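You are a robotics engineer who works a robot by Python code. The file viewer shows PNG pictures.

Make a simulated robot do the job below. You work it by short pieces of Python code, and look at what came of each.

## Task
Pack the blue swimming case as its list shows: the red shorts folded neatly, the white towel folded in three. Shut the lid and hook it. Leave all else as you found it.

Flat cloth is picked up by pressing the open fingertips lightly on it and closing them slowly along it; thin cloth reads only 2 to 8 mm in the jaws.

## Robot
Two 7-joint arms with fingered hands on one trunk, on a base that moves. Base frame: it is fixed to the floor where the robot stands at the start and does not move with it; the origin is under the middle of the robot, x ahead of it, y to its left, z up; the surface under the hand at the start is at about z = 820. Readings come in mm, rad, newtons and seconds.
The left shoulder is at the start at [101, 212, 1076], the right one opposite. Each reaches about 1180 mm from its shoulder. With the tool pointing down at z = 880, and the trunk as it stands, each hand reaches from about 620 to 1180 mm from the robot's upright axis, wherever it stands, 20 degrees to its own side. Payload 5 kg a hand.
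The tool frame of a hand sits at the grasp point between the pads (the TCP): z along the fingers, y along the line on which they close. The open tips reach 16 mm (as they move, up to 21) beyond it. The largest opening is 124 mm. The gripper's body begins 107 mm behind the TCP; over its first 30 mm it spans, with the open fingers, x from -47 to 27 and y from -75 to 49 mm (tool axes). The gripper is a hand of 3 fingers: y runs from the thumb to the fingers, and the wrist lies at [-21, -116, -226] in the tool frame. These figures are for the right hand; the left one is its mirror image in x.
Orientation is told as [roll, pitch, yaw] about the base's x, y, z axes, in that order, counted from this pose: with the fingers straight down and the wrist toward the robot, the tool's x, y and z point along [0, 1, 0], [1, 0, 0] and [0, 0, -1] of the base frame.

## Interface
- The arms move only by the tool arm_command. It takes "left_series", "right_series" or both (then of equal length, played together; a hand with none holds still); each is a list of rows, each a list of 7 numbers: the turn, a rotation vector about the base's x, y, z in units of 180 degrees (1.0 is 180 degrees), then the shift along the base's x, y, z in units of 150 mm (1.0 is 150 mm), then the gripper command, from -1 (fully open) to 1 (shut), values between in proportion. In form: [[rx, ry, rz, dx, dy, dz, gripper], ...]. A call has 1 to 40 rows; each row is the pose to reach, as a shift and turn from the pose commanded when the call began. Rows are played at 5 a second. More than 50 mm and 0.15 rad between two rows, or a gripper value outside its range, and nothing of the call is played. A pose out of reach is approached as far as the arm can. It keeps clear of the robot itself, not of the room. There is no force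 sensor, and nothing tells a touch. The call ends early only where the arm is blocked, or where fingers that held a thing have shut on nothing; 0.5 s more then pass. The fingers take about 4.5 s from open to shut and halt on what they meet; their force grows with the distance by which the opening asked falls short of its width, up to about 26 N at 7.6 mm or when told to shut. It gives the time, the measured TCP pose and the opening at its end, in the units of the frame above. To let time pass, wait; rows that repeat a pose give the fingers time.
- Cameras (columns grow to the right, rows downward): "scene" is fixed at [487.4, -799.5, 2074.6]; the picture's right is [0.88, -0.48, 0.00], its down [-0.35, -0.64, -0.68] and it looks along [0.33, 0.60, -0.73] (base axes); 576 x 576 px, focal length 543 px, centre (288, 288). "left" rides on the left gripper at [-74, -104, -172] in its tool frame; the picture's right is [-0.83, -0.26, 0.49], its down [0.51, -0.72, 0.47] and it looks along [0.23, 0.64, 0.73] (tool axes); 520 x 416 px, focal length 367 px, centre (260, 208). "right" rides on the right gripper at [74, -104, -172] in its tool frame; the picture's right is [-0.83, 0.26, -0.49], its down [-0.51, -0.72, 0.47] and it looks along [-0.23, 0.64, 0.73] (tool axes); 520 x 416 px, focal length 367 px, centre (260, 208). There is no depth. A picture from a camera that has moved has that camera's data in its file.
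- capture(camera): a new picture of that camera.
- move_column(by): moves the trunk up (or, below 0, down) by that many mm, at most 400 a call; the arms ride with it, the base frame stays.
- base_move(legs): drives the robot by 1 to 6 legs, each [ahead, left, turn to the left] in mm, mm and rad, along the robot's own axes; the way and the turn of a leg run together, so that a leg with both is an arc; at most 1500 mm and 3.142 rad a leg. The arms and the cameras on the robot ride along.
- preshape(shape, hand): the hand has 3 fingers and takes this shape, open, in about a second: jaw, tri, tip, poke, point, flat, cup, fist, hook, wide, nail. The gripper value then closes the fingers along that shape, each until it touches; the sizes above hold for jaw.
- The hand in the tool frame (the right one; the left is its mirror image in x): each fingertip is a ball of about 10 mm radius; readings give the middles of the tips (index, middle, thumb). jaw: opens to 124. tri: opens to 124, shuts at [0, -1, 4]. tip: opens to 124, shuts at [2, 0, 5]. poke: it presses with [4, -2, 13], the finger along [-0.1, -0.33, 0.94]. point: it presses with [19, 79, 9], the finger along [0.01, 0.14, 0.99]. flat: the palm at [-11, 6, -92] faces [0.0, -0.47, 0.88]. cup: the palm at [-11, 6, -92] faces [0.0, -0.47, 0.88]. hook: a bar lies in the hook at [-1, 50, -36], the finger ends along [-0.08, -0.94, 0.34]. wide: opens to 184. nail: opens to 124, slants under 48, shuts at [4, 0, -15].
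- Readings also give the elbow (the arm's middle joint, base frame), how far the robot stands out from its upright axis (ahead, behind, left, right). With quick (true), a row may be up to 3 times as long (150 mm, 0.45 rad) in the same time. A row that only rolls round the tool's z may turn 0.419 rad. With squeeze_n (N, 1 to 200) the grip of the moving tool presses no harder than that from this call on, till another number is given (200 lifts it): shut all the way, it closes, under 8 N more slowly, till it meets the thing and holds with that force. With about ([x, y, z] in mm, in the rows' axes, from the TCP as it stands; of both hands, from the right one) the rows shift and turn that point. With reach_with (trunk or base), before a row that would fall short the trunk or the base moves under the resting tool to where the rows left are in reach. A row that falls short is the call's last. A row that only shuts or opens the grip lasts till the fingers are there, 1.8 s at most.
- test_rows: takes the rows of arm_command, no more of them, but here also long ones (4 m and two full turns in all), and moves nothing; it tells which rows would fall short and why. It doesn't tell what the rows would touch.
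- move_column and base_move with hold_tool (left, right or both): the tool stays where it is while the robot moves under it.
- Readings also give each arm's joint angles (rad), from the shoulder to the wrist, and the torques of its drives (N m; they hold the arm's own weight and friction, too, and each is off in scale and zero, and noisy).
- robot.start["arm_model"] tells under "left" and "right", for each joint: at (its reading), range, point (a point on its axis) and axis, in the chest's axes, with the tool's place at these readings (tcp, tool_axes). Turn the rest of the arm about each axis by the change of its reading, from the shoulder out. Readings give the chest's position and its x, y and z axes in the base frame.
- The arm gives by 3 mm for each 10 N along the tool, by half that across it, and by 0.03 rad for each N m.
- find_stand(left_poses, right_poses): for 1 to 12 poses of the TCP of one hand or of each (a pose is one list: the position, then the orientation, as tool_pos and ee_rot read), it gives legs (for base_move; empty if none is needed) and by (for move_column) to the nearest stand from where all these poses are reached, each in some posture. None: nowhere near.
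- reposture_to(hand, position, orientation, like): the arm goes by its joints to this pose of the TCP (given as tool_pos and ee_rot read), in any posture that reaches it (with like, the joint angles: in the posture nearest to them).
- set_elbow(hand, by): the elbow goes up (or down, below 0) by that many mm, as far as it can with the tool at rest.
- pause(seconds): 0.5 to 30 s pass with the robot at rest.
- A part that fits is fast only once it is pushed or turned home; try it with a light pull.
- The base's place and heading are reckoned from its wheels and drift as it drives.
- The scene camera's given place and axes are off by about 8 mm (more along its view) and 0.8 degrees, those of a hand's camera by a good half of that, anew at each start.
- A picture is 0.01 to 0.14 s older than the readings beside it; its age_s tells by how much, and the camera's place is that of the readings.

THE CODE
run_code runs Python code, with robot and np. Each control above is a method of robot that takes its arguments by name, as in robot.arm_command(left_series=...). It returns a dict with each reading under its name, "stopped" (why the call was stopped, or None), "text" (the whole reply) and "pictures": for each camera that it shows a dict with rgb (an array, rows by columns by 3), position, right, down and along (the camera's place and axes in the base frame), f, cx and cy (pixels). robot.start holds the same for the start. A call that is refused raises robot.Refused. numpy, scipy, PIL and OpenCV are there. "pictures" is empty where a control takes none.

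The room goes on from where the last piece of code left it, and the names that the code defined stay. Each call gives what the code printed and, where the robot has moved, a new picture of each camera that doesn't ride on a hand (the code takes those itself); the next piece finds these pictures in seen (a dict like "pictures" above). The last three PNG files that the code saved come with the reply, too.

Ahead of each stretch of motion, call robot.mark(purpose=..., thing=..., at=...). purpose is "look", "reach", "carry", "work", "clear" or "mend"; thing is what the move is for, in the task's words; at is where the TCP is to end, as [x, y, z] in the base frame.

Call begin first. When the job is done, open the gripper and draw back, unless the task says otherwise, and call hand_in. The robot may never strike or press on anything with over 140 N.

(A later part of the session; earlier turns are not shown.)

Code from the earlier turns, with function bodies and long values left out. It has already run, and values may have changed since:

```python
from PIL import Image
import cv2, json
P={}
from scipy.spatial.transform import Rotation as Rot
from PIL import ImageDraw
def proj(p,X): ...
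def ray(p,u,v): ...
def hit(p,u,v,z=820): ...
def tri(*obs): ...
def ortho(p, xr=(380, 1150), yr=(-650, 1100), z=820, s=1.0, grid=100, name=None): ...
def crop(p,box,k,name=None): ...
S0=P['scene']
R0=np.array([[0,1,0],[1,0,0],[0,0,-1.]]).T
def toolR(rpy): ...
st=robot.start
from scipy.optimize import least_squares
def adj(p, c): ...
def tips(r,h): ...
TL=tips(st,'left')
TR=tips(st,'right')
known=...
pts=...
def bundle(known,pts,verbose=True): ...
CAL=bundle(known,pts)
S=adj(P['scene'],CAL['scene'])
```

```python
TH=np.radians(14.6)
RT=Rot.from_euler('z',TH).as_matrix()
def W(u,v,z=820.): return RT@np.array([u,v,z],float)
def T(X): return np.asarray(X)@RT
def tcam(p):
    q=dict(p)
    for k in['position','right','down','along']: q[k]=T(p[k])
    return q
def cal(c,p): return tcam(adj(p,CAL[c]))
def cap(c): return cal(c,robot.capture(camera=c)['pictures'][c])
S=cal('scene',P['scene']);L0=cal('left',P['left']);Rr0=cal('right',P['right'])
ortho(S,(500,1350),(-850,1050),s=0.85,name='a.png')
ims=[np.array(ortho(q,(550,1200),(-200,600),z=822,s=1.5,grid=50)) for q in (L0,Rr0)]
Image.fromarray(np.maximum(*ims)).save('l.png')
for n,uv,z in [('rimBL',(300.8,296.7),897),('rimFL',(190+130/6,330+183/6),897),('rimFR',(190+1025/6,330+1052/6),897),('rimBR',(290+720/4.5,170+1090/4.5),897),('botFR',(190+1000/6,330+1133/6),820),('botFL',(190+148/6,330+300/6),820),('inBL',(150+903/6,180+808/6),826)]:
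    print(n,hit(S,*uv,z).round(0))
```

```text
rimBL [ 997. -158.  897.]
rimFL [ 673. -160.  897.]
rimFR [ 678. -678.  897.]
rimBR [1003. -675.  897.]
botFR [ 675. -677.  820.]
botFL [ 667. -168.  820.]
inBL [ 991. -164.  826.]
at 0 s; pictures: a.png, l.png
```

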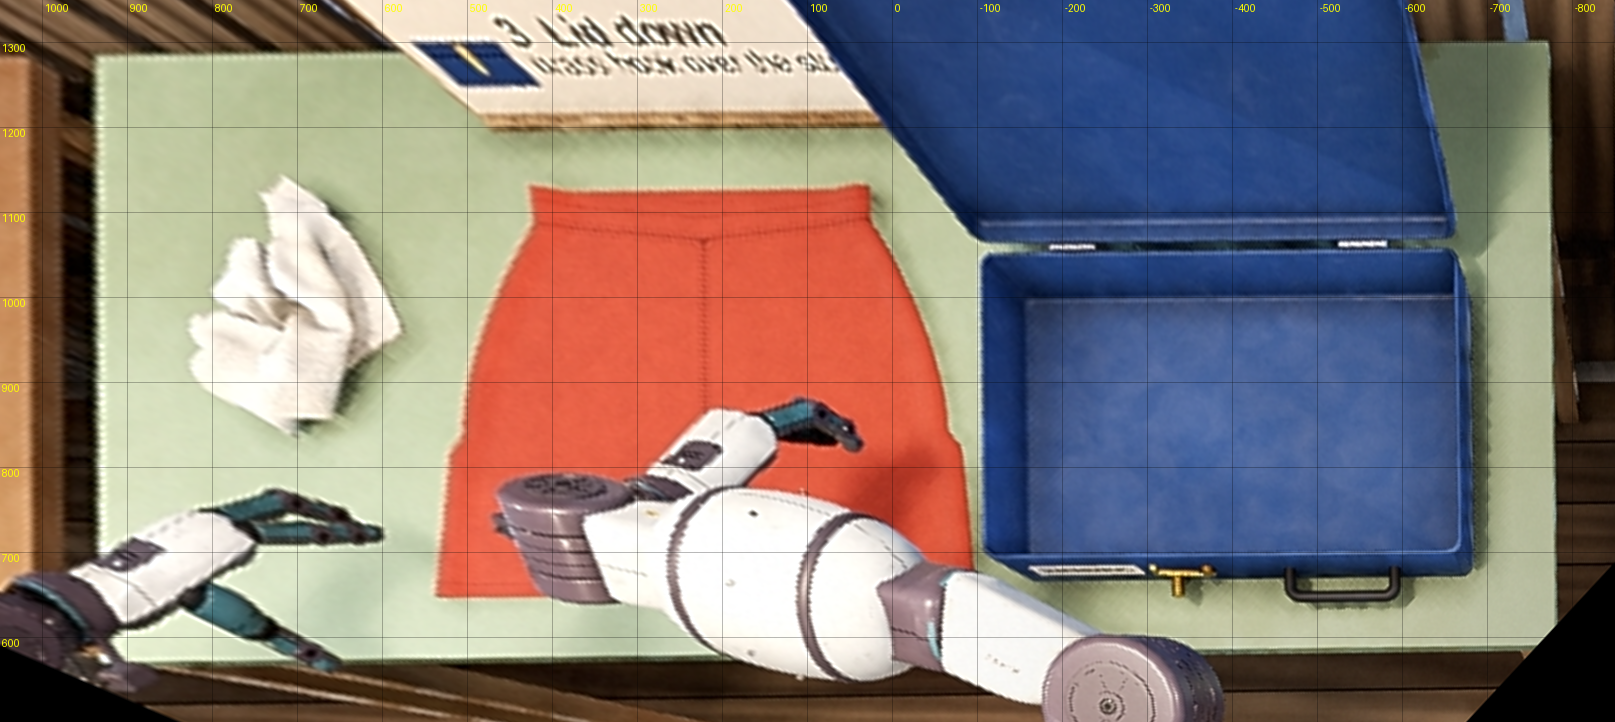

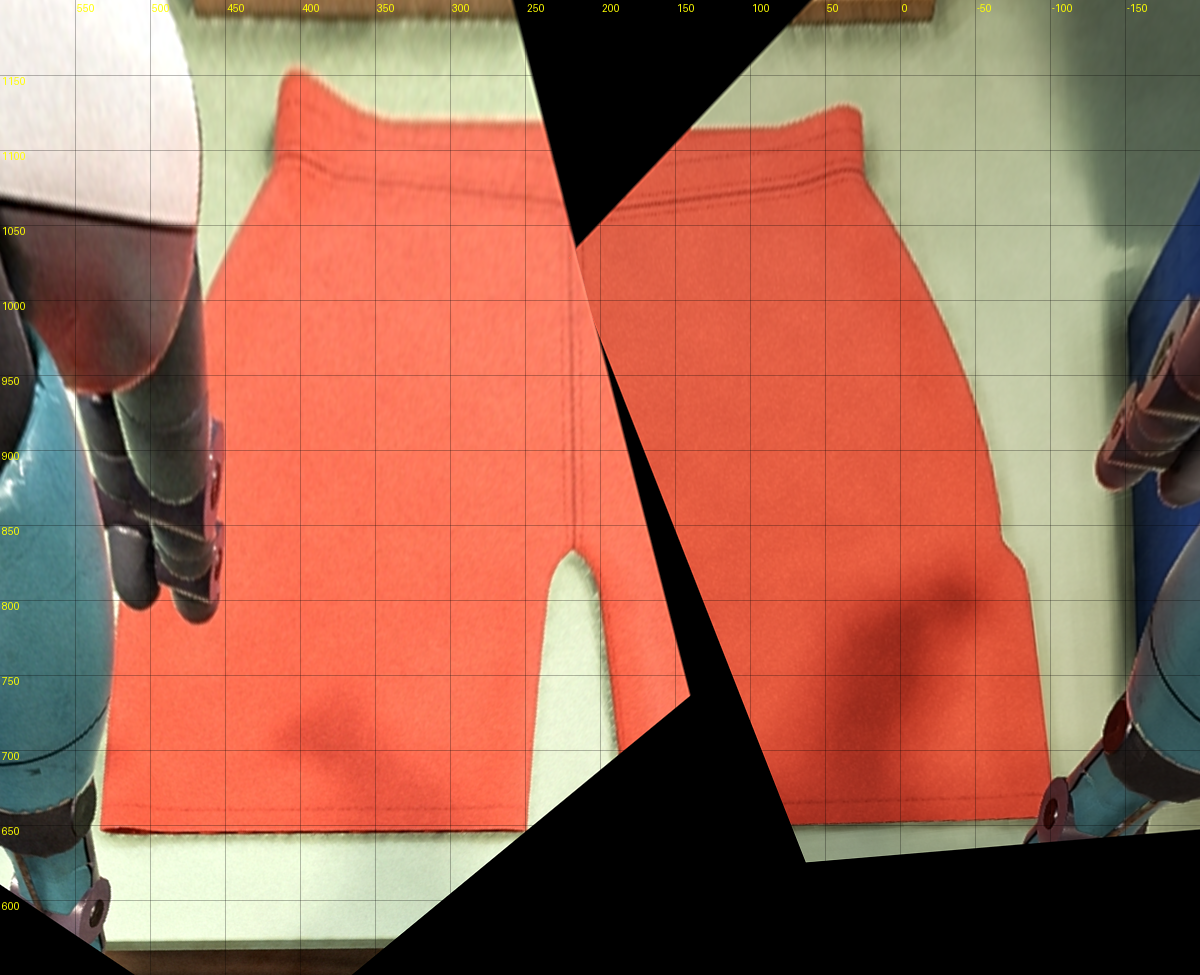

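```python
TH=np.radians(15.1); RT=Rot.from_euler('z',TH).as_matrix()
S=cal('scene',P['scene']);L0=cal('left',P['left']);Rr0=cal('right',P['right'])
AM=st['arm_model']
def rodr(a,t):
    K=np.array([[0,-a[2],a[1]],[a[2],0,-a[0]],[-a[1],a[0],0]]);return np.eye(3)+np.sin(t)*K+(1-np.cos(t))*K@K
MD={h:dict(at=np.array(AM[h]['at']),pt=np.array(AM[h]['point']),ax=np.array([np.array(a)/np.linalg.norm(a) for a in AM[h]['axis']]),tcp=np.array(AM[h]['tcp']),R=np.array(AM[h]['tool_axes']).T,rg=np.array(AM[h]['range'])) for h in AM}
def fk(h,q):
    m=MD[h];R=np.eye(3);t=np.zeros(3);ps=[];axs=[]
    for i in range(7):
        ps.append(R@m['pt'][i]+t);axs.append(R@m['ax'][i])
        Ri=rodr(m['ax'][i],q[i]-m['at'][i]); t=R@(m['pt'][i]-Ri@m['pt'][i])+t; R=R@Ri
    return R@m['tcp']+t,R@m['R'],np.array(ps),np.array(axs)
for h in MD:
    p,R,ps,_=fk(h,st[h+'_joint angles']);C=np.array(st['chest axes']).T
    print(h,(C@p+st['chest position']).round(1),(ps@C.T+st['chest position']).round(0).tolist())
    print(np.linalg.norm(ps[3]-ps[1]),np.linalg.norm(ps[5]-ps[3]))
# orientation in the table frame: yaw about z, then tilt about U (roll) and V (pitch), degrees
def O(yaw=0,roll=0,pitch=0):
    return Rot.from_euler('x',roll,degrees=True).as_matrix()@Rot.from_euler('y',pitch,degrees=True).as_matrix()@Rot.from_euler('z',yaw,degrees=True).as_matrix()@R0
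last=dict(st)
def pose(h,r=None):
    r=r or last
    return T(r[h+'_tool_pos']),RT.T@toolR(r[h+'_ee_rot'])
def row(p0,Rr0_,p,R,g):
    rv=Rot.from_matrix(RT@R@Rr0_.T@RT.T).as_rotvec()/np.pi
    return [*map(float,rv),*map(float,RT@(np.asarray(p)-p0)/150),float(g)]
pl,Rl=pose('left');pr,Rr=pose('right');print(pl,pr)
r=robot.test_rows(left_series=[row(pl,Rl,[1070,35,900],O(),0),row(pl,Rl,[1070,400,900],O(),0)],right_series=[row(pr,Rr,[690,-80,900],O(),0),row(pr,Rr,[690,515,900],O(),0)])
print(r)
```

```text
left [468.2 623.6 953.7] [[101.0, 128.0, 1076.0], [101.0, 212.0, 1076.0], [70.0, 337.0, 1013.0], [22.0, 645.0, 885.0], [132.0, 668.0, 977.0], [353.0, 644.0, 1179.0], [386.0, 644.0, 1135.0]]
479.8222160715674 443.11648323504727
right [678.7 129.9 991.8] [[101.0, -128.0, 1076.0], [101.0, -212.0, 1076.0], [235.0, -258.0, 1101.0], [557.0, -332.0, 1166.0], [583.0, -190.0, 1188.0], [564.0, 108.0, 1218.0], [597.0, 108.0, 1174.0]]
479.77132171528393 443.0646901307722
[614.87108642 479.99631987 953.5       ] [689.10581025 -51.38951526 991.9       ]
{'stopped': None, 'text': 'right hand would fall short: row 2 (row 2: joint 2 at its end (1 is at the shoulder); short by 180.0 mm and 0.0 rad; no clear posture reaches the last pose from here; it does with the base 0.0 mm ahead and 200.0 to the left; with reach_with the robot looks for a place from which the rows are in reach)\nleft fingertips at the last pose, as now bent (base frame): [[1000.0, 675.0, 896.0], [993.0, 699.0, 895.0], [859.0, 646.0, 898.0]]\nright fingertips at the last pose, as now bent (base frame): [[598.0, 704.0, 896.0], [606.0, 680.0, 895.0], [462.0, 658.0, 898.0]]', 'right hand would fall short': 'row 2 (row 2: joint 2 at its end (1 is at the shoulder); short by 180.0 mm and 0.0 rad; no clear posture reaches the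 last pose from here; it does with the base 0.0 mm ahead and 200.0 to the left; with reach_with the robot looks for a place from which the rows are in reach)', 'left fingertips at the last pose, as now bent (base frame)': [[1000.0, 675.0, 896.0], [993.0, 699.0, 895.0], [859.0, 646.0, 898.0]], 'right fingertips at the last pose, as now bent (base frame)': [[598.0, 704.0, 896.0], [606.0, 680.0, 895.0], [462.0, 658.0, 898.0]], 'pictures': {}}
at 0 s; pictures: scene
```

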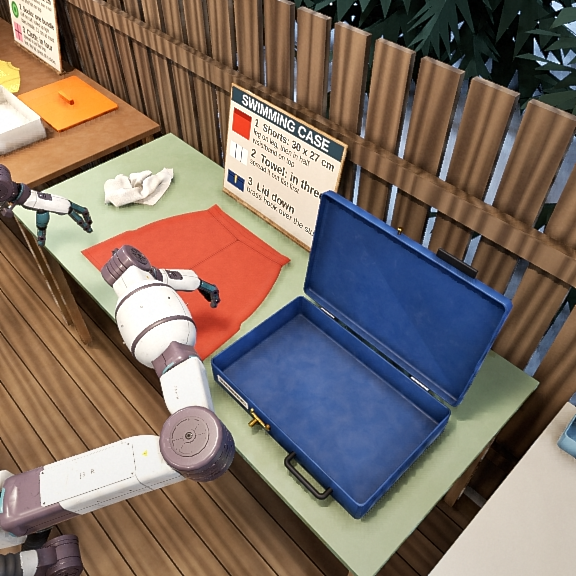

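```python
def vrod(a,t):
    K=np.array([[0,-a[2],a[1]],[a[2],0,-a[0]],[-a[1],a[0],0]]);K2=K@K
    return np.eye(3)+np.sin(t)[:,None,None]*K+(1-np.cos(t))[:,None,None]*K2
def vfk(h,Q):
    m=MD[h];N=len(Q);R=np.tile(np.eye(3),(N,1,1));t=np.zeros((N,3));ps=np.zeros((N,7,3));ax=np.zeros((N,7,3))
    for i in range(7):
        ps[:,i]=R@m['pt'][i]+t;ax[:,i]=R@m['ax'][i]
        Ri=vrod(m['ax'][i],Q[:,i]-m['at'][i]); t=np.einsum('nij,nj->ni',R,m['pt'][i]-Ri@m['pt'][i])+t; R=R@Ri
    return R@m['tcp']+t,R@m['R'],ps,ax
def vik(h,Pt,Rt,Q,it=40,mg=0.05):
    rg=MD[h]['rg'];Q=Q.copy()
    for k in range(it):
        p,R,ps,ax=vfk(h,Q)
        e=np.concatenate([(Pt-p)/300,Rot.from_matrix(Rt@R.transpose(0,2,1)).as_rotvec()],1)
        J=np.concatenate([np.cross(ax,p[:,None]-ps)/300,ax],2).transpose(0,2,1)
        dq=np.einsum('nji,nj->ni',J,np.linalg.solve(J@J.transpose(0,2,1)+0.004*np.eye(6),e[...,None])[...,0])
        dq/=np.maximum(1,np.abs(dq).max(1,keepdims=True)/0.5)
        Q=np.clip(Q+dq,rg[:,0]+mg,rg[:,1]-mg)
    p,R,ps,ax=vfk(h,Q)
    ok=(np.linalg.norm(Pt-p,axis=1)<3)&(np.linalg.norm(Rot.from_matrix(Rt@R.transpose(0,2,1)).as_rotvec(),axis=1)<0.02)
    return Q,ok
def spheres(h,Q,Cp,CR):
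    p,R,ps,_=vfk(h,Q);sx=1 if h=='right' else -1
    l=lambda a,b,f:a+(b-a)*f
    tp=lambda v:p+R@np.array([v[0]*sx,v[1],v[2]])
    pts=[l(ps[:,1],ps[:,3],f) for f in(.35,.55,.8,1)]+[l(ps[:,3],ps[:,4],.6)]+[l(ps[:,4],ps[:,5],f) for f in(0,.25,.5,.75,1)]+[tp([-20,-65,-160]),tp([-10,-15,-115]),tp([0,20,-60]),tp([0,-35,-60]),tp([0,0,-15]),tp([74,-104,-172])]
    rad=np.array([60,60,60,65,55,65,72,68,55,55,45,42,40,32,28,30.])
    return np.stack(pts,1)@CR.T+Cp,rad
CH_p=np.array(st['chest position']);CH_R=np.array(st['chest axes']).T
def chest_at(stand,cp=None,cR=None):
    Rz=Rot.from_euler('z',stand[2],degrees=True).as_matrix()
    cp=CH_p if cp is None else cp; cR=CH_R if cR is None else cR
    return Rz@cp+[stand[0],stand[1],0],Rz@cR
rng=np.random.default_rng(0)
def sols(h,stands,p,R,n=14,cp=None,cR=None):
    rg=MD[h]['rg'];Pt=[];Rt=[]
    for s in stands:
        Cp,CR=chest_at(s,cp,cR);Pt+=[CR.T@(np.array(p,float)-Cp)]*n;Rt+=[CR.T@R]*n
    Q0=np.array([1.2,0.6,0,1.6,1.2,-1.2,0.7])+rng.uniform(-1,1,(len(Pt),7))*[1.2,.9,1.6,.5,1.2,.5,1.2]
    Q,ok=vik(h,np.array(Pt),np.array(Rt),Q0,30)
    out=[]
    for i,s in enumerate(stands):
        q=Q[i*n:(i+1)*n][ok[i*n:(i+1)*n]]
        if len(q)==0: out.append(None);continue
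        Cp,CR=chest_at(s,cp,cR);X,rad=spheres(h,q,Cp,CR)
        tor=np.array([Cp+CR@[0,0,z] for z in(100,0,-100,-200)])
        c1=(np.linalg.norm(X[:,2:,None]-tor,axis=-1)-rad[2:,None]-130).min((1,2))
        Xa=X[:,:10];c2=(np.hypot(np.maximum(575-Xa[...,0],0),np.maximum(Xa[...,2]-820,0))-rad[:10]).min(1)
        out.append((q,X,np.minimum(c1+30,c2),rad))
    return out
def pair(stands,pl,Rl,pr,Rr,**k):
    A=sols('left',stands,pl,Rl,**k);B=sols('right',stands,pr,Rr,**k);o=[]
    for a,b in zip(A,B):
        if a is None or b is None:o.append(-999);continue
        d=(np.linalg.norm(a[1][:,None,:,None]-b[1][None,:,None],axis=-1)-a[3][:,None]-a[3]).min((2,3))
        o.append(np.minimum(np.minimum(d,a[2][:,None]),b[2][None]).max())
    return np.array(o)
import time,itertools
t0=time.time()
stands=[(u,v,a) for u in(100,220) for v in range(-300,801,100) for a in(-45,-30,-15,0,15,30,45)]
RES={}
for far in['left','right']:
    for nm,(pf,pn) in dict(R=([1060,30,826],[700,-78,826]),L=([1060,405,826],[700,510,826])).items():
        RES[far,nm]=pair(stands,pf,O(),pn,O()) if far=='left' else pair(stands,pn,O(),pf,O())
    m=np.minimum(RES[far,'R'],RES[far,'L'])
    print(far,[(stands[i],RES[far,'R'][i].round(),RES[far,'L'][i].round()) for i in np.argsort(-m)[:8]],time.time()-t0)
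```

```text
left [((220, 700, -45), np.float64(176.0), np.float64(151.0)), ((220, 600, -30), np.float64(176.0), np.float64(113.0)), ((100, 600, -45), np.float64(126.0), np.float64(105.0)), ((100, 300, 0), np.float64(176.0), np.float64(104.0)), ((100, 500, -45), np.float64(176.0), np.float64(97.0)), ((220, 500, -15), np.float64(176.0), np.float64(93.0)), ((100, 400, -30), np.float64(176.0), np.float64(93.0)), ((100, 400, -15), np.float64(154.0), np.float64(90.0))] 2.195655584335327
right [((220, -300, 45), np.float64(149.0), np.float64(176.0)), ((100, -200, 45), np.float64(145.0), np.float64(160.0)), ((100, -100, 45), np.float64(108.0), np.float64(172.0)), ((100, 0, 30), np.float64(103.0), np.float64(157.0)), ((220, 0, 0), np.float64(99.0), np.float64(127.0)), ((220, -200, 30), np.float64(97.0), np.float64(141.0)), ((220, 0, 15), np.float64(95.0), np.float64(176.0)), ((220, -200, 45), np.float64(125.0), np.float64(93.0))] 4.394302129745483
at 0 s; pictures: none, as the robot has not moved
```

```python
stands=[(u,v,a) for u in(60,140,220) for v in range(-300,901,75) for a in(-45,-30,-15,0,15,30,45)]
def ev(far,pf,Rf,pn,Rn): return pair(stands,pf,Rf,pn,Rn) if far=='left' else pair(stands,pn,Rn,pf,Rf)
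print(O(0,-50)[:,2])
for far in['left','right']:
    for d in['R2L','L2R']:
        if d=='R2L':
            a=ev(far,[1050,22,826],O(),[695,-82,826],O());c=ev(far,[1050,218,1000],O(0,-25),[695,218,1080],O(0,-25));b=ev(far,[1050,410,860],O(0,-50),[695,512,860],O(0,-50))
        else:
            a=ev(far,[1050,410,826],O(),[695,512,826],O());c=ev(far,[1050,218,1000],O(0,25),[695,218,1080],O(0,25));b=ev(far,[1050,22,860],O(0,50),[695,-82,870],O(0,40))
        m=np.minimum(np.minimum(a,b),c)
        print(far,d,[(stands[i],int(a[i]),int(c[i]),int(b[i])) for i in np.argsort(-m)[:10]])
crop(S,(0,250,260,576),3.5,'a.png')
```

```text
[ 0.         -0.76604444 -0.64278761]
left R2L [((220, 750, -45), 162, 149, 113), ((140, 675, -45), 176, 149, 79), ((140, 600, -30), 148, 149, 71), ((220, 675, -45), 167, 149, 70), ((220, 600, -30), 76, 149, 59), ((140, 375, 0), 166, 147, 46), ((140, 450, -15), 158, 149, 39), ((220, 525, -15), 152, 137, 39), ((60, 300, 0), 156, 131, 3), ((60, 150, 15), 155, 86, -71)]
left L2R [((220, 450, -30), 76, 134, 141), ((140, 150, 0), 77, 66, 120), ((140, 375, -30), 62, 110, 133), ((140, 225, -15), 53, 88, 139), ((140, 450, -45), 49, 121, 141), ((220, 450, -45), 42, 138, 146), ((220, 375, -15), 40, 122, 139), ((220, 525, -45), 39, 140, 144), ((220, 375, -30), 37, 133, 146), ((140, 300, -15), 26, 97, 121)]
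right R2L [((60, 75, 30), 103, 86, 95), ((140, -75, 45), 84, 121, 113), ((140, 0, 30), 83, 107, 110), ((140, 150, 15), 80, 95, 113), ((140, 300, 0), 80, 66, 113), ((60, 225, 15), 80, 58, 113), ((220, -75, 45), 51, 139, 113), ((140, 75, 30), 32, 108, 113), ((220, 150, 15), 29, 119, 113), ((220, 75, 30), 24, 133, 112)]
right L2R [((220, -225, 30), 166, 149, 106), ((140, -75, 15), 140, 149, 85), ((140, -150, 30), 157, 96, 84), ((220, -300, 45), 167, 149, 84), ((140, -225, 45), 165, 149, 82), ((60, 0, 15), 161, 149, 79), ((60, -75, 30), 169, 149, 79), ((220, -225, 45), 114, 149, 78), ((140, 0, 15), 164, 149, 57), ((220, -75, 15), 172, 130, 55)]
at 0 s; pictures: a.png
```

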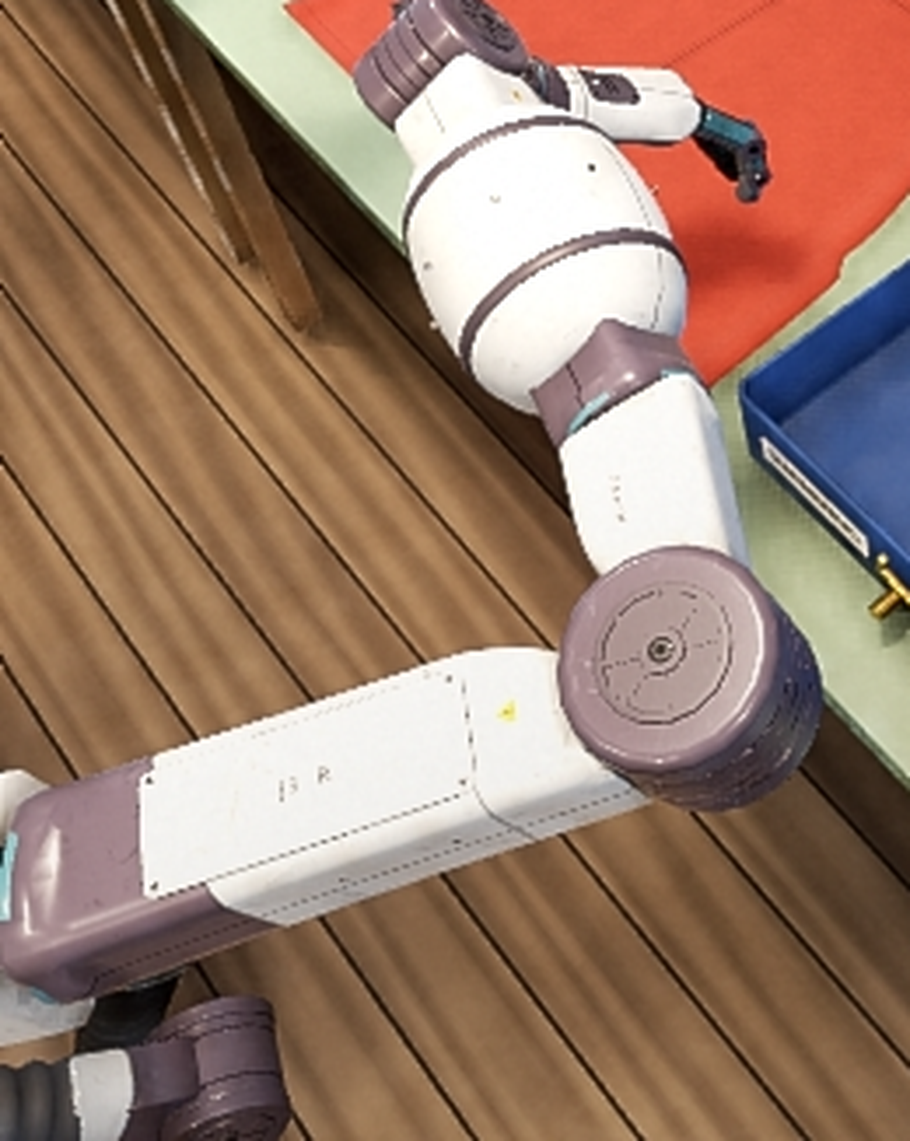

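```python
from scipy.interpolate import CubicSpline, PchipInterpolator
from scipy.spatial.transform import Slerp, RotationSpline
CMD={h:pose(h) for h in('left','right')};G={'left':-1.,'right':-1.}
def gv(gap): return float(np.clip(1-2*gap/124.,-1,1))
def stand_now(r=None):
    x,y,a=(r or last)['robot x, y, heading'];p=T([x,y,0]);return (p[0],p[1],np.degrees(a-TH))
def curve(start,keys,N=400):
    # keys: list of (pos,R); smooth path through them, evenly spaced in the key index
    Ps=np.array([start[0]]+[k[0] for k in keys],float);Rs=Rot.from_matrix([start[1]]+[k[1] for k in keys])
    return Ps,Rs
def plan(keys,g=None,v=36,w=0.11,ease=True,nmin=2,start=None):
    # keys: {hand:[(pos,R),...]} equal length; g: {hand: [value per key]} ; returns {hand:[(p,R,g)]}
    start=start or CMD;g=g or {};D={}
    for h in keys: D[h]=curve(start[h],keys[h])
    seg=np.max([np.maximum(np.linalg.norm(np.diff(Ps,axis=0),axis=1)/v,(Rs[1:]*Rs[:-1].inv()).magnitude()/w) for Ps,Rs in D.values()],0)
    t=np.r_[0,np.cumsum(np.maximum(seg,0.3))]
    F={h:((PchipInterpolator(t,Ps) if len(t)>2 else (lambda s,Ps=Ps:Ps[0]+np.outer(s/t[-1],Ps[1]-Ps[0]))),Slerp(t,Rs)) for h,(Ps,Rs) in D.items()}
    n=max(nmin,int(np.ceil(t[-1]+(2 if ease else 0))))
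    while True:
        x=np.arange(n+1)/n
        if ease:
            a=min(0.5,2.5/n);xx=np.linspace(0,1,2001);vel=np.minimum(1,np.minimum(xx,1-xx)/a+0.05);c=np.r_[0,np.cumsum((vel[1:]+vel[:-1])/2)];x=np.interp(x,xx,c/c[-1])
        s=np.clip(x*t[-1],0,t[-1]);out={};ok=True
        for h in keys:
            p=F[h][0](s);R=F[h][1](s)
            if np.linalg.norm(np.diff(p,axis=0),axis=1).max()>48 or (R[1:]*R[:-1].inv()).magnitude().max()>0.145: ok=False
            gg=g.get(h,G[h])
            gg=np.full(n+1,gg) if np.isscalar(gg) else np.interp(s,t,[G[h]]+list(gg))
            out[h]=[(p[i],R[i].as_matrix(),gg[i]) for i in range(1,n+1)]
        if ok:return out
        n+=1
def show(r):
    if r.get('stopped'):print('STOPPED',r['stopped'])
    for h in('left','right'):
        p,R=pose(h,r);e=Rot.from_matrix(R@CMD[h][1].T).as_rotvec()
        print(h,p.round(1),'err',(p-CMD[h][0]).round(1),np.degrees(e).round(1),'gap',r[h+'_finger_gap'],'tipz',T(tips(r,h))[:,2].round(1),'elbow',T(r[h+'_elbow']).round(0))
    print('t',r['time'],'stand',np.round(stand_now(r),1),[ (k,v) for k,v in r.items() if k not in st and k!='text'])
def sync():
    for h in CMD: CMD[h]=pose(h)
def play(pl,quiet=False,**kw):
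    global last
    n=len(next(iter(pl.values())))
    for i in range(0,n,40):
        a={h+'_series':[row(*CMD[h],*k) for k in pl[h][i:i+40]] for h in pl}
        r=robot.arm_command(**a,**kw);last=r
        for h in pl:
            k=pl[h][i:i+40][-1];CMD[h]=(np.array(k[0],float),k[1]);G[h]=float(k[2])
        bad=r.get('stopped') or 'short' in r['text']
        if bad:
            print(r['text']);show(r);sync();raise RuntimeError('stopped')
    if not quiet: show(r)
    return r
def mark(purpose,thing,at): robot.mark(purpose=purpose,thing=thing,at=[float(x) for x in W(*at)])
def test(keys,stand=None):
    a={}
    for h in keys:
        rows=[]
        for k in keys[h]:
            p,R=np.array(k[0],float),k[1]
            if stand is not None:
                c=stand_now();Rz=Rot.from_euler('z',c[2]-stand[2],degrees=True).as_matrix()
                p=Rz@(p-[stand[0],stand[1],0])+[c[0],c[1],0];R=Rz@R
                rows.append(row(*CMD[h],p,R,G[h]))
            else: rows.append(row(*CMD[h],p,R,G[h]))
        a[h+'_series']=rows
    return [l for l in robot.test_rows(**a)['text'].split('\n') if 'fingertips' not in l]
def legs_to(u,v,a):
    c=stand_now();d=Rot.from_euler('z',-c[2],degrees=True).as_matrix()@[u-c[0],v-c[1],0];da=np.radians(a-c[2])
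    if abs(da)>1e-6:
        M=np.array([[np.sin(da),-(1-np.cos(da))],[1-np.cos(da),np.sin(da)]])/da;d[:2]=np.linalg.solve(M,d[:2])
    return [[float(d[0]),float(d[1]),float(da)]]
KL=[([695,512,880],O()),([695,512,826],O()),([695,440,990],O(0,10)),([695,218,1060],O(0,25)),([695,20,980],O(0,35)),([695,-82,865],O(0,42))]
KR=[([1050,410,880],O()),([1050,410,826],O()),([1050,360,930],O(0,10)),([1050,218,980],O(0,25)),([1050,90,930],O(0,40)),([1050,25,860],O(0,50))]
for s in[(100,0,15),(130,-40,15),(140,-75,15),(100,-50,25),(150,0,5)]:
    print(s,test({'left':KL,'right':KR},s))
```

```text
(100, 0, 15) ['every row is in reach']
(130, -40, 15) ['every row is in reach']
(140, -75, 15) ['every row is in reach']
(100, -50, 25) ['every row is in reach']
(150, 0, 5) ['left hand would fall short: row 5, 6 (row 5: joint 2, 6 at its end (1 is at the shoulder); short by 121.0 mm and 0.105 rad; the last pose is in reach with the trunk moved by 100.0 mm; with reach_with the robot looks for a place from which the rows are in reach)']
at 0 s; pictures: scene
```

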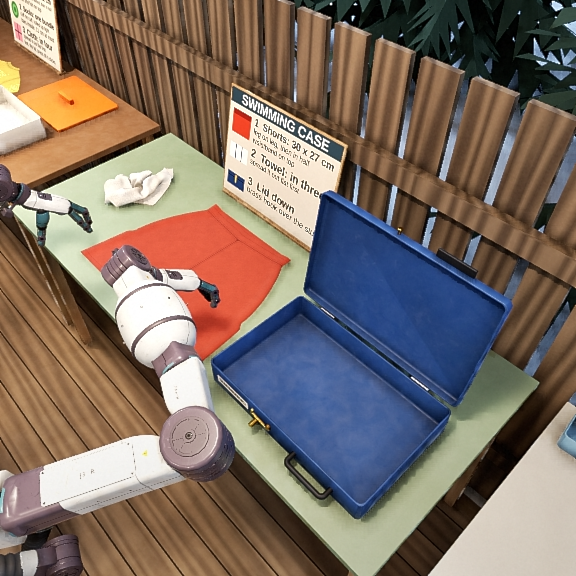

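```python
print(O(0,0,-40)[:,2])
KL2=KL+[([720,50,1000],O()),([1090,195,880],O(-35)),([1090,195,826],O(-35)),([900,195,1020],O(-35,0,-20)),([700,195,870],O(-35,0,-40))]
KR2=KR+[([1050,-80,1000],O()),([1090,45,880],O(35)),([1090,45,826],O(35)),([900,45,1020],O(35,0,-20)),([700,45,870],O(35,0,-40))]
KL3=[([870,190,826],O(-20)),([800,190,1170],O(-20)),([740,-210,1170],O(-20)),([930,-210,850],O(-20))]
KR3=[([870,-30,826],O(20)),([800,-30,1170],O(20)),([740,-430,1170],O(20)),([930,-430,850],O(20))]
for s in[(100,0,15),(130,-40,15),(140,-75,15),(100,-50,25),(120,-75,12)]:
    for a,b in[(KL2[6:],KR2[6:]),(KL3,KR3)]:
        try: print(s,test({'left':a,'right':b},s))
        except Exception as e: print(e)
```

```text
[ 0.64278761  0.         -0.76604444]
(100, 0, 15) ['left hand would fall short: row 1, 2, 3, 4 (row 1: joint 2 at its end (1 is at the shoulder); short by 64.0 mm and 0.017 rad; another posture of the arm reaches the last pose; with reach_with the robot looks for a place from which the rows are in reach)', 'right hand would fall short: row 5 (row 5: joint 4 at its end (1 is at the shoulder); short by 87.0 mm and 0.122 rad; the last pose is in reach with the trunk moved by 150.0 mm; with reach_with the robot looks for a place from which the rows are in reach)']
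(100, 0, 15) ['every row is in reach']
(130, -40, 15) ['left hand would fall short: row 1, 2, 3, 4, 5 (row 1: joint 2 at its end (1 is at the shoulder); short by 16.0 mm and 0.0 rad; the last pose is in reach with the trunk moved by 50.0 mm; with reach_with the robot looks for a place from which the rows are in reach)', 'right hand would fall short: row 5 (row 5: joint 4 at its end (1 is at the shoulder); short by 95.0 mm and 0.14 rad; the last pose is in reach with the trunk moved by 150.0 mm; with reach_with the robot looks for a place from which the rows are in reach)']
(130, -40, 15) ['every row is in reach']
(140, -75, 15) ['left hand would fall short: row 2, 3, 4, 5 (row 2: joint 2 at its end (1 is at the shoulder); short by 127.0 mm and 0.192 rad; the last pose is in reach with the trunk moved by 50.0 mm; with reach_with the robot looks for a place from which the rows are in reach)', 'right hand would fall short: row 5 (row 5: joint 4 at its end (1 is at the shoulder); short by 83.0 mm and 0.105 rad; the last pose is in reach with the trunk moved by 100.0 mm; with reach_with the robot looks for a place from which the rows are in reach)']
(140, -75, 15) ['every row is in reach']
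(100, -50, 25) ['left hand would fall short: row 1, 2, 3, 4 (row 1: joint 2 at its end (1 is at the shoulder); short by 111.0 mm and 0.07 rad; another posture of the arm reaches the last pose; with reach_with the robot looks for a place from which the rows are in reach)', 'right hand would fall short: row 5 (row 5: joint 4 at its end (1 is at the shoulder); short by 105.0 mm and 0.157 rad; the last pose is in reach with the trunk moved by 150.0 mm; with reach_with the robot looks for a place from which the rows are in reach)']
(100, -50, 25) ['every row is in reach']
(120, -75, 12) ['left hand would fall short: row 2, 3, 4, 5 (row 2: joint 2 at its end (1 is at the shoulder); short by 91.0 mm and 0.14 rad; the last pose is in reach with the trunk moved by 50.0 mm; with reach_with the robot looks for a place from which the rows are in reach)', 'right hand would fall short: row 5 (row 5: joint 4 at its end (1 is at the shoulder); short by 42.0 mm and 0.052 rad; the last pose is in reach with the trunk moved by 50.0 mm; with reach_with the robot looks for a place from which the rows are in reach)']
(120, -75, 12) ['every row is in reach']
at 0 s; pictures: scene
```

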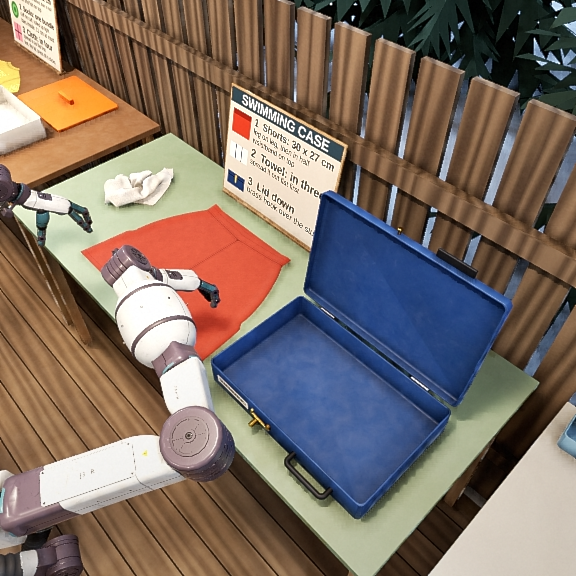

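```python
def base(u,v,a,**k):
    global last
    r=robot.base_move(legs=legs_to(u,v,a),**k);last=r;sync();show(r);return r
mark('reach','red shorts',(737,276,992))
base(110,-20,15)
P1={c:robot.capture(camera=c)['pictures'][c] for c in('scene','left','right')};r1=dict(last)
Image.fromarray(P1['left']['rgb']).resize((1040,832),Image.LANCZOS).save('l.png')
Image.fromarray(P1['right']['rgb']).resize((1040,832),Image.LANCZOS).save('r.png')
def overlay(p,X,box,k,name,rad=10):
    im=crop(p,box,k);d=ImageDraw.Draw(im);uv,z=proj(p,np.array(X,float))
    for (u,v),zz in zip(uv,z):
        q=rad*p['f']/zz*k;u=(u-box[0])*k;v=(v-box[1])*k;d.ellipse([u-q,v-q,u+q,v+q],outline=(255,255,0))
    if name: im.save(name)
    return im
def alltips(r=None): return T(np.r_[tips(r or last,'left'),tips(r or last,'right')])
overlay(cal('scene',P1['scene']),alltips(),(0,150,320,400),4,'a.png')
```

```text
left [393.2 707.9 954.1] err [0. 0. 0.] [0. 0. 0.] gap 123.7 tipz [950.6 949.2 952.3] elbow [-42. 607. 885.]
right [729.9 289.7 992.3] err [0. 0. 0.] [0. 0. 0.] gap 123.7 tipz [987.9 986.9 990.3] elbow [ 738. -187. 1166.]
t 2.0 stand [113.2 -16.1  15.7] []
at 2 s; pictures: scene, l.png, r.png, a.png
```

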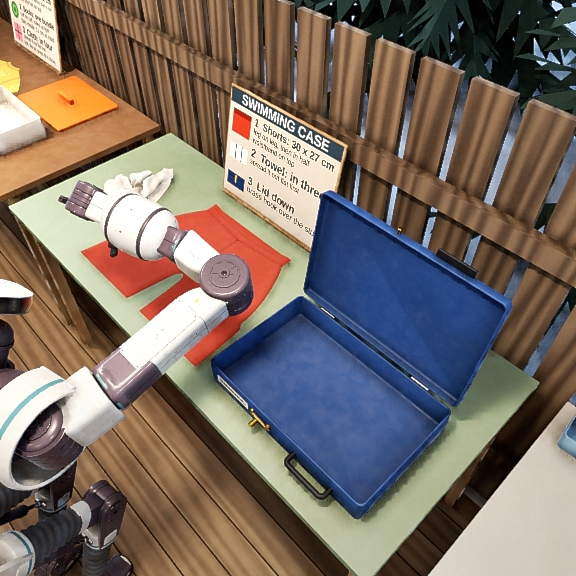

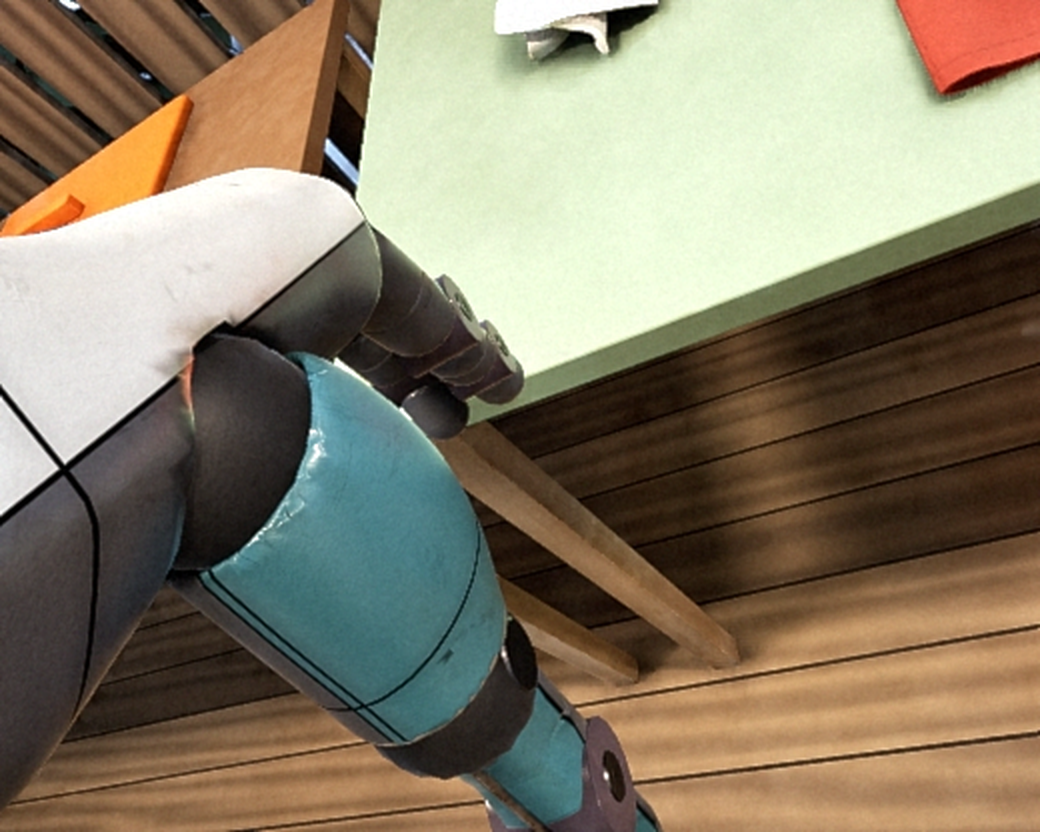

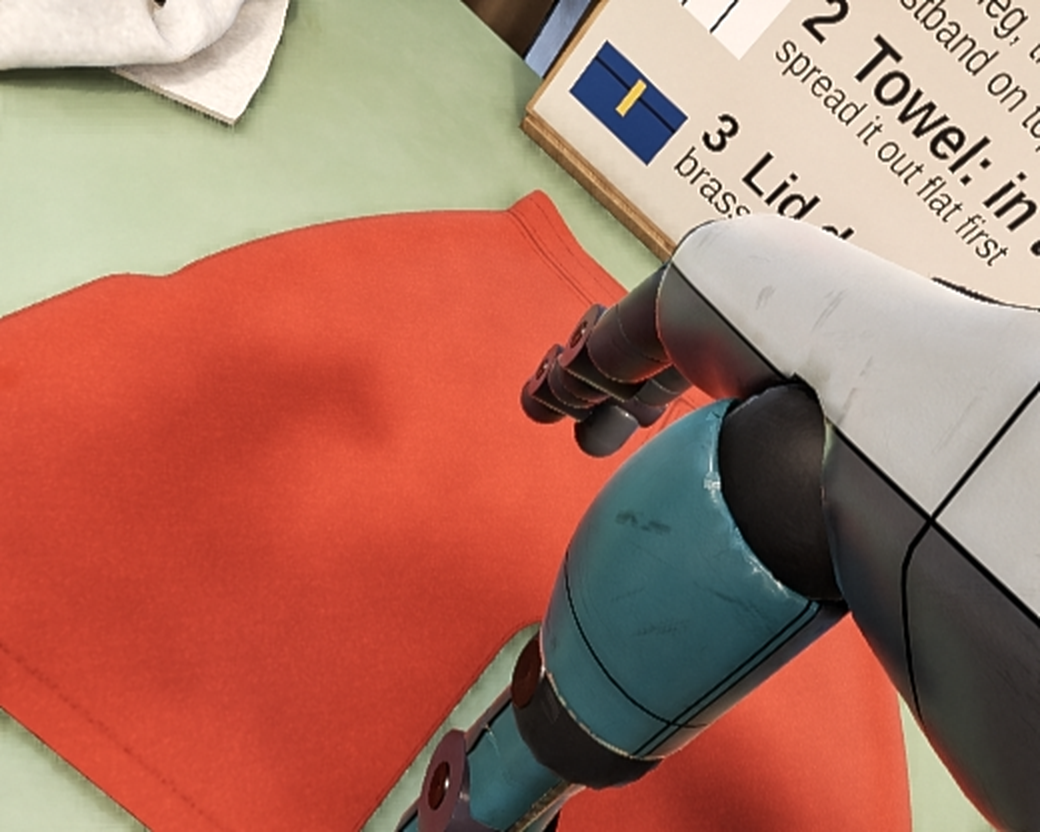

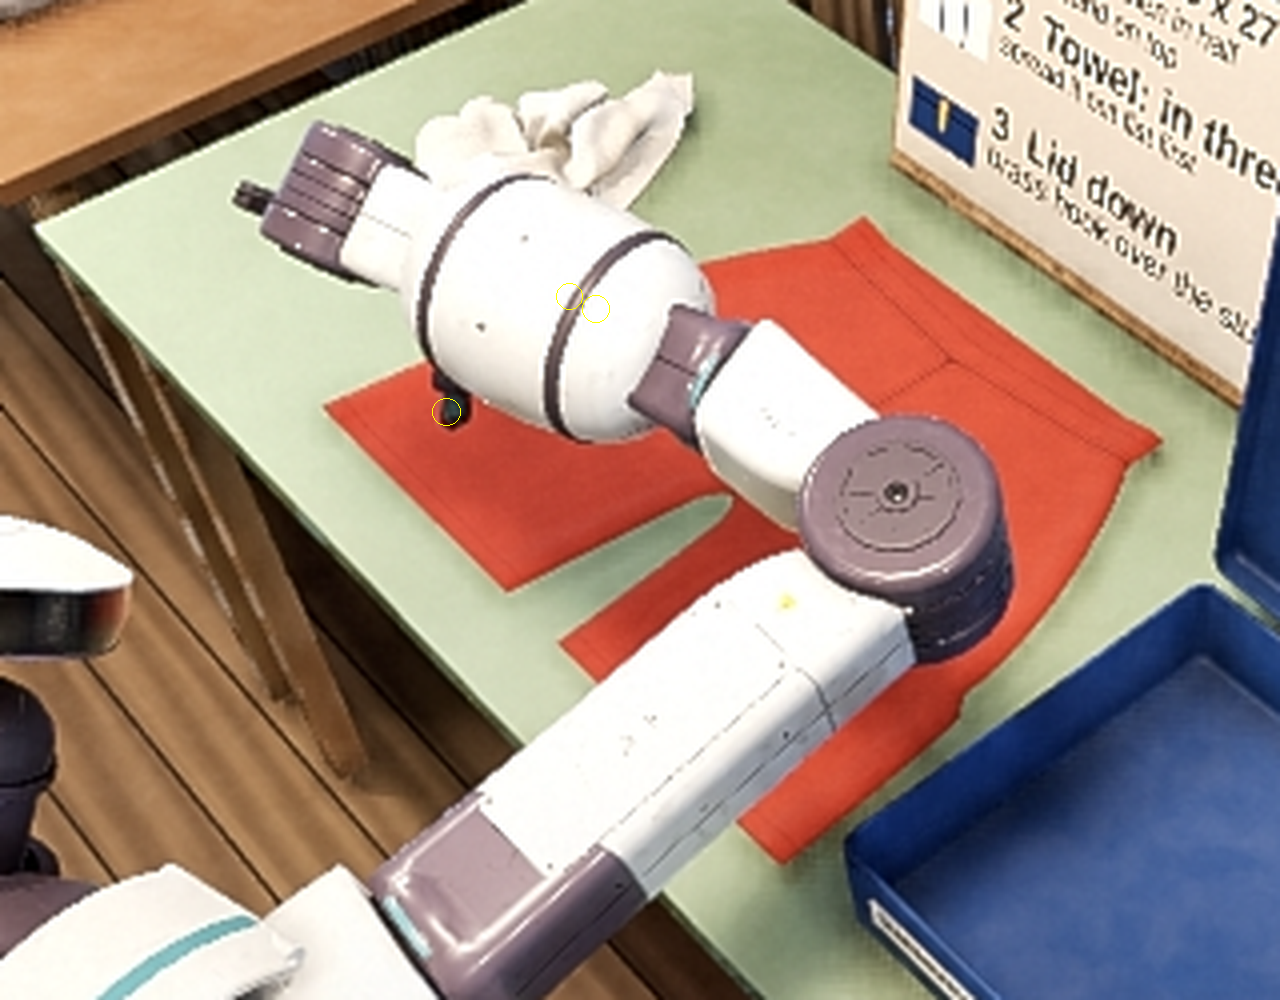

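```python
mark('reach','red shorts',(700,505,875))
kl={'left':[([560,590,930],O(10)),([700,505,875],O())],'right':[([920,360,950],O(10)),([1045,405,875],O())]}
play(plan(kl,g={'left':gv(56),'right':gv(56)},v=30))
print(last['left_fingertips'],last['right_fingertips'])
P2={c:robot.capture(camera=c)['pictures'][c] for c in('scene','left','right')};r2=dict(last)
def big(p,k=2): return Image.fromarray(p['rgb']).resize((int(p['rgb'].shape[1]*k),int(p['rgb'].shape[0]*k)),Image.LANCZOS)
def hcat(ims,name):
    o=Image.new('RGB',(sum(i.width for i in ims),max(i.height for i in ims)));x=0
    for i in ims:o.paste(i,(x,0));x+=i.width
    o.save(name)
hcat([big(P2['left'],1.6),big(P2['right'],1.6)],'l.png')
hcat([ortho(cal(c,p),(600,1200),(300,620),z=823,s=1.25,grid=50) for c,p in[('scene',P['scene']),('right',P1['right']),('left',P2['left']),('right',P2['right'])]],'r.png')
overlay(cal('scene',P2['scene']),alltips(),(0,100,320,350),4,'a.png')
```

```text
left [699.3 505.6 874.4] err [-0.7  0.6 -0.6] [-0.1  0.2  0.2] gap 55.8 tipz [868.8 869.  870.5] elbow [ 180.  673. 1206.]
right [1044.7  405.6  874.9] err [-0.3  0.6 -0.1] [0.1 0.3 0. ] gap 55.5 tipz [869.4 869.9 870.8] elbow [ 703.    4. 1090.]
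t 5.5 stand [113.4 -16.   15.7] [("left joints allow a turn about the tool's z of", [3.491, -2.618]), ("right joints allow a turn about the tool's z of", [0.349, -1.396])]
[[-8.9, 37.8, 5.5], [14.6, 37.5, 5.2], [-0.1, -39.3, 4.1]] [[8.7, 37.9, 5.3], [-15.2, 38.3, 4.8], [-0.8, -38.7, 4.3]]
at 5 s; pictures: scene, l.png, r.png, a.png
```

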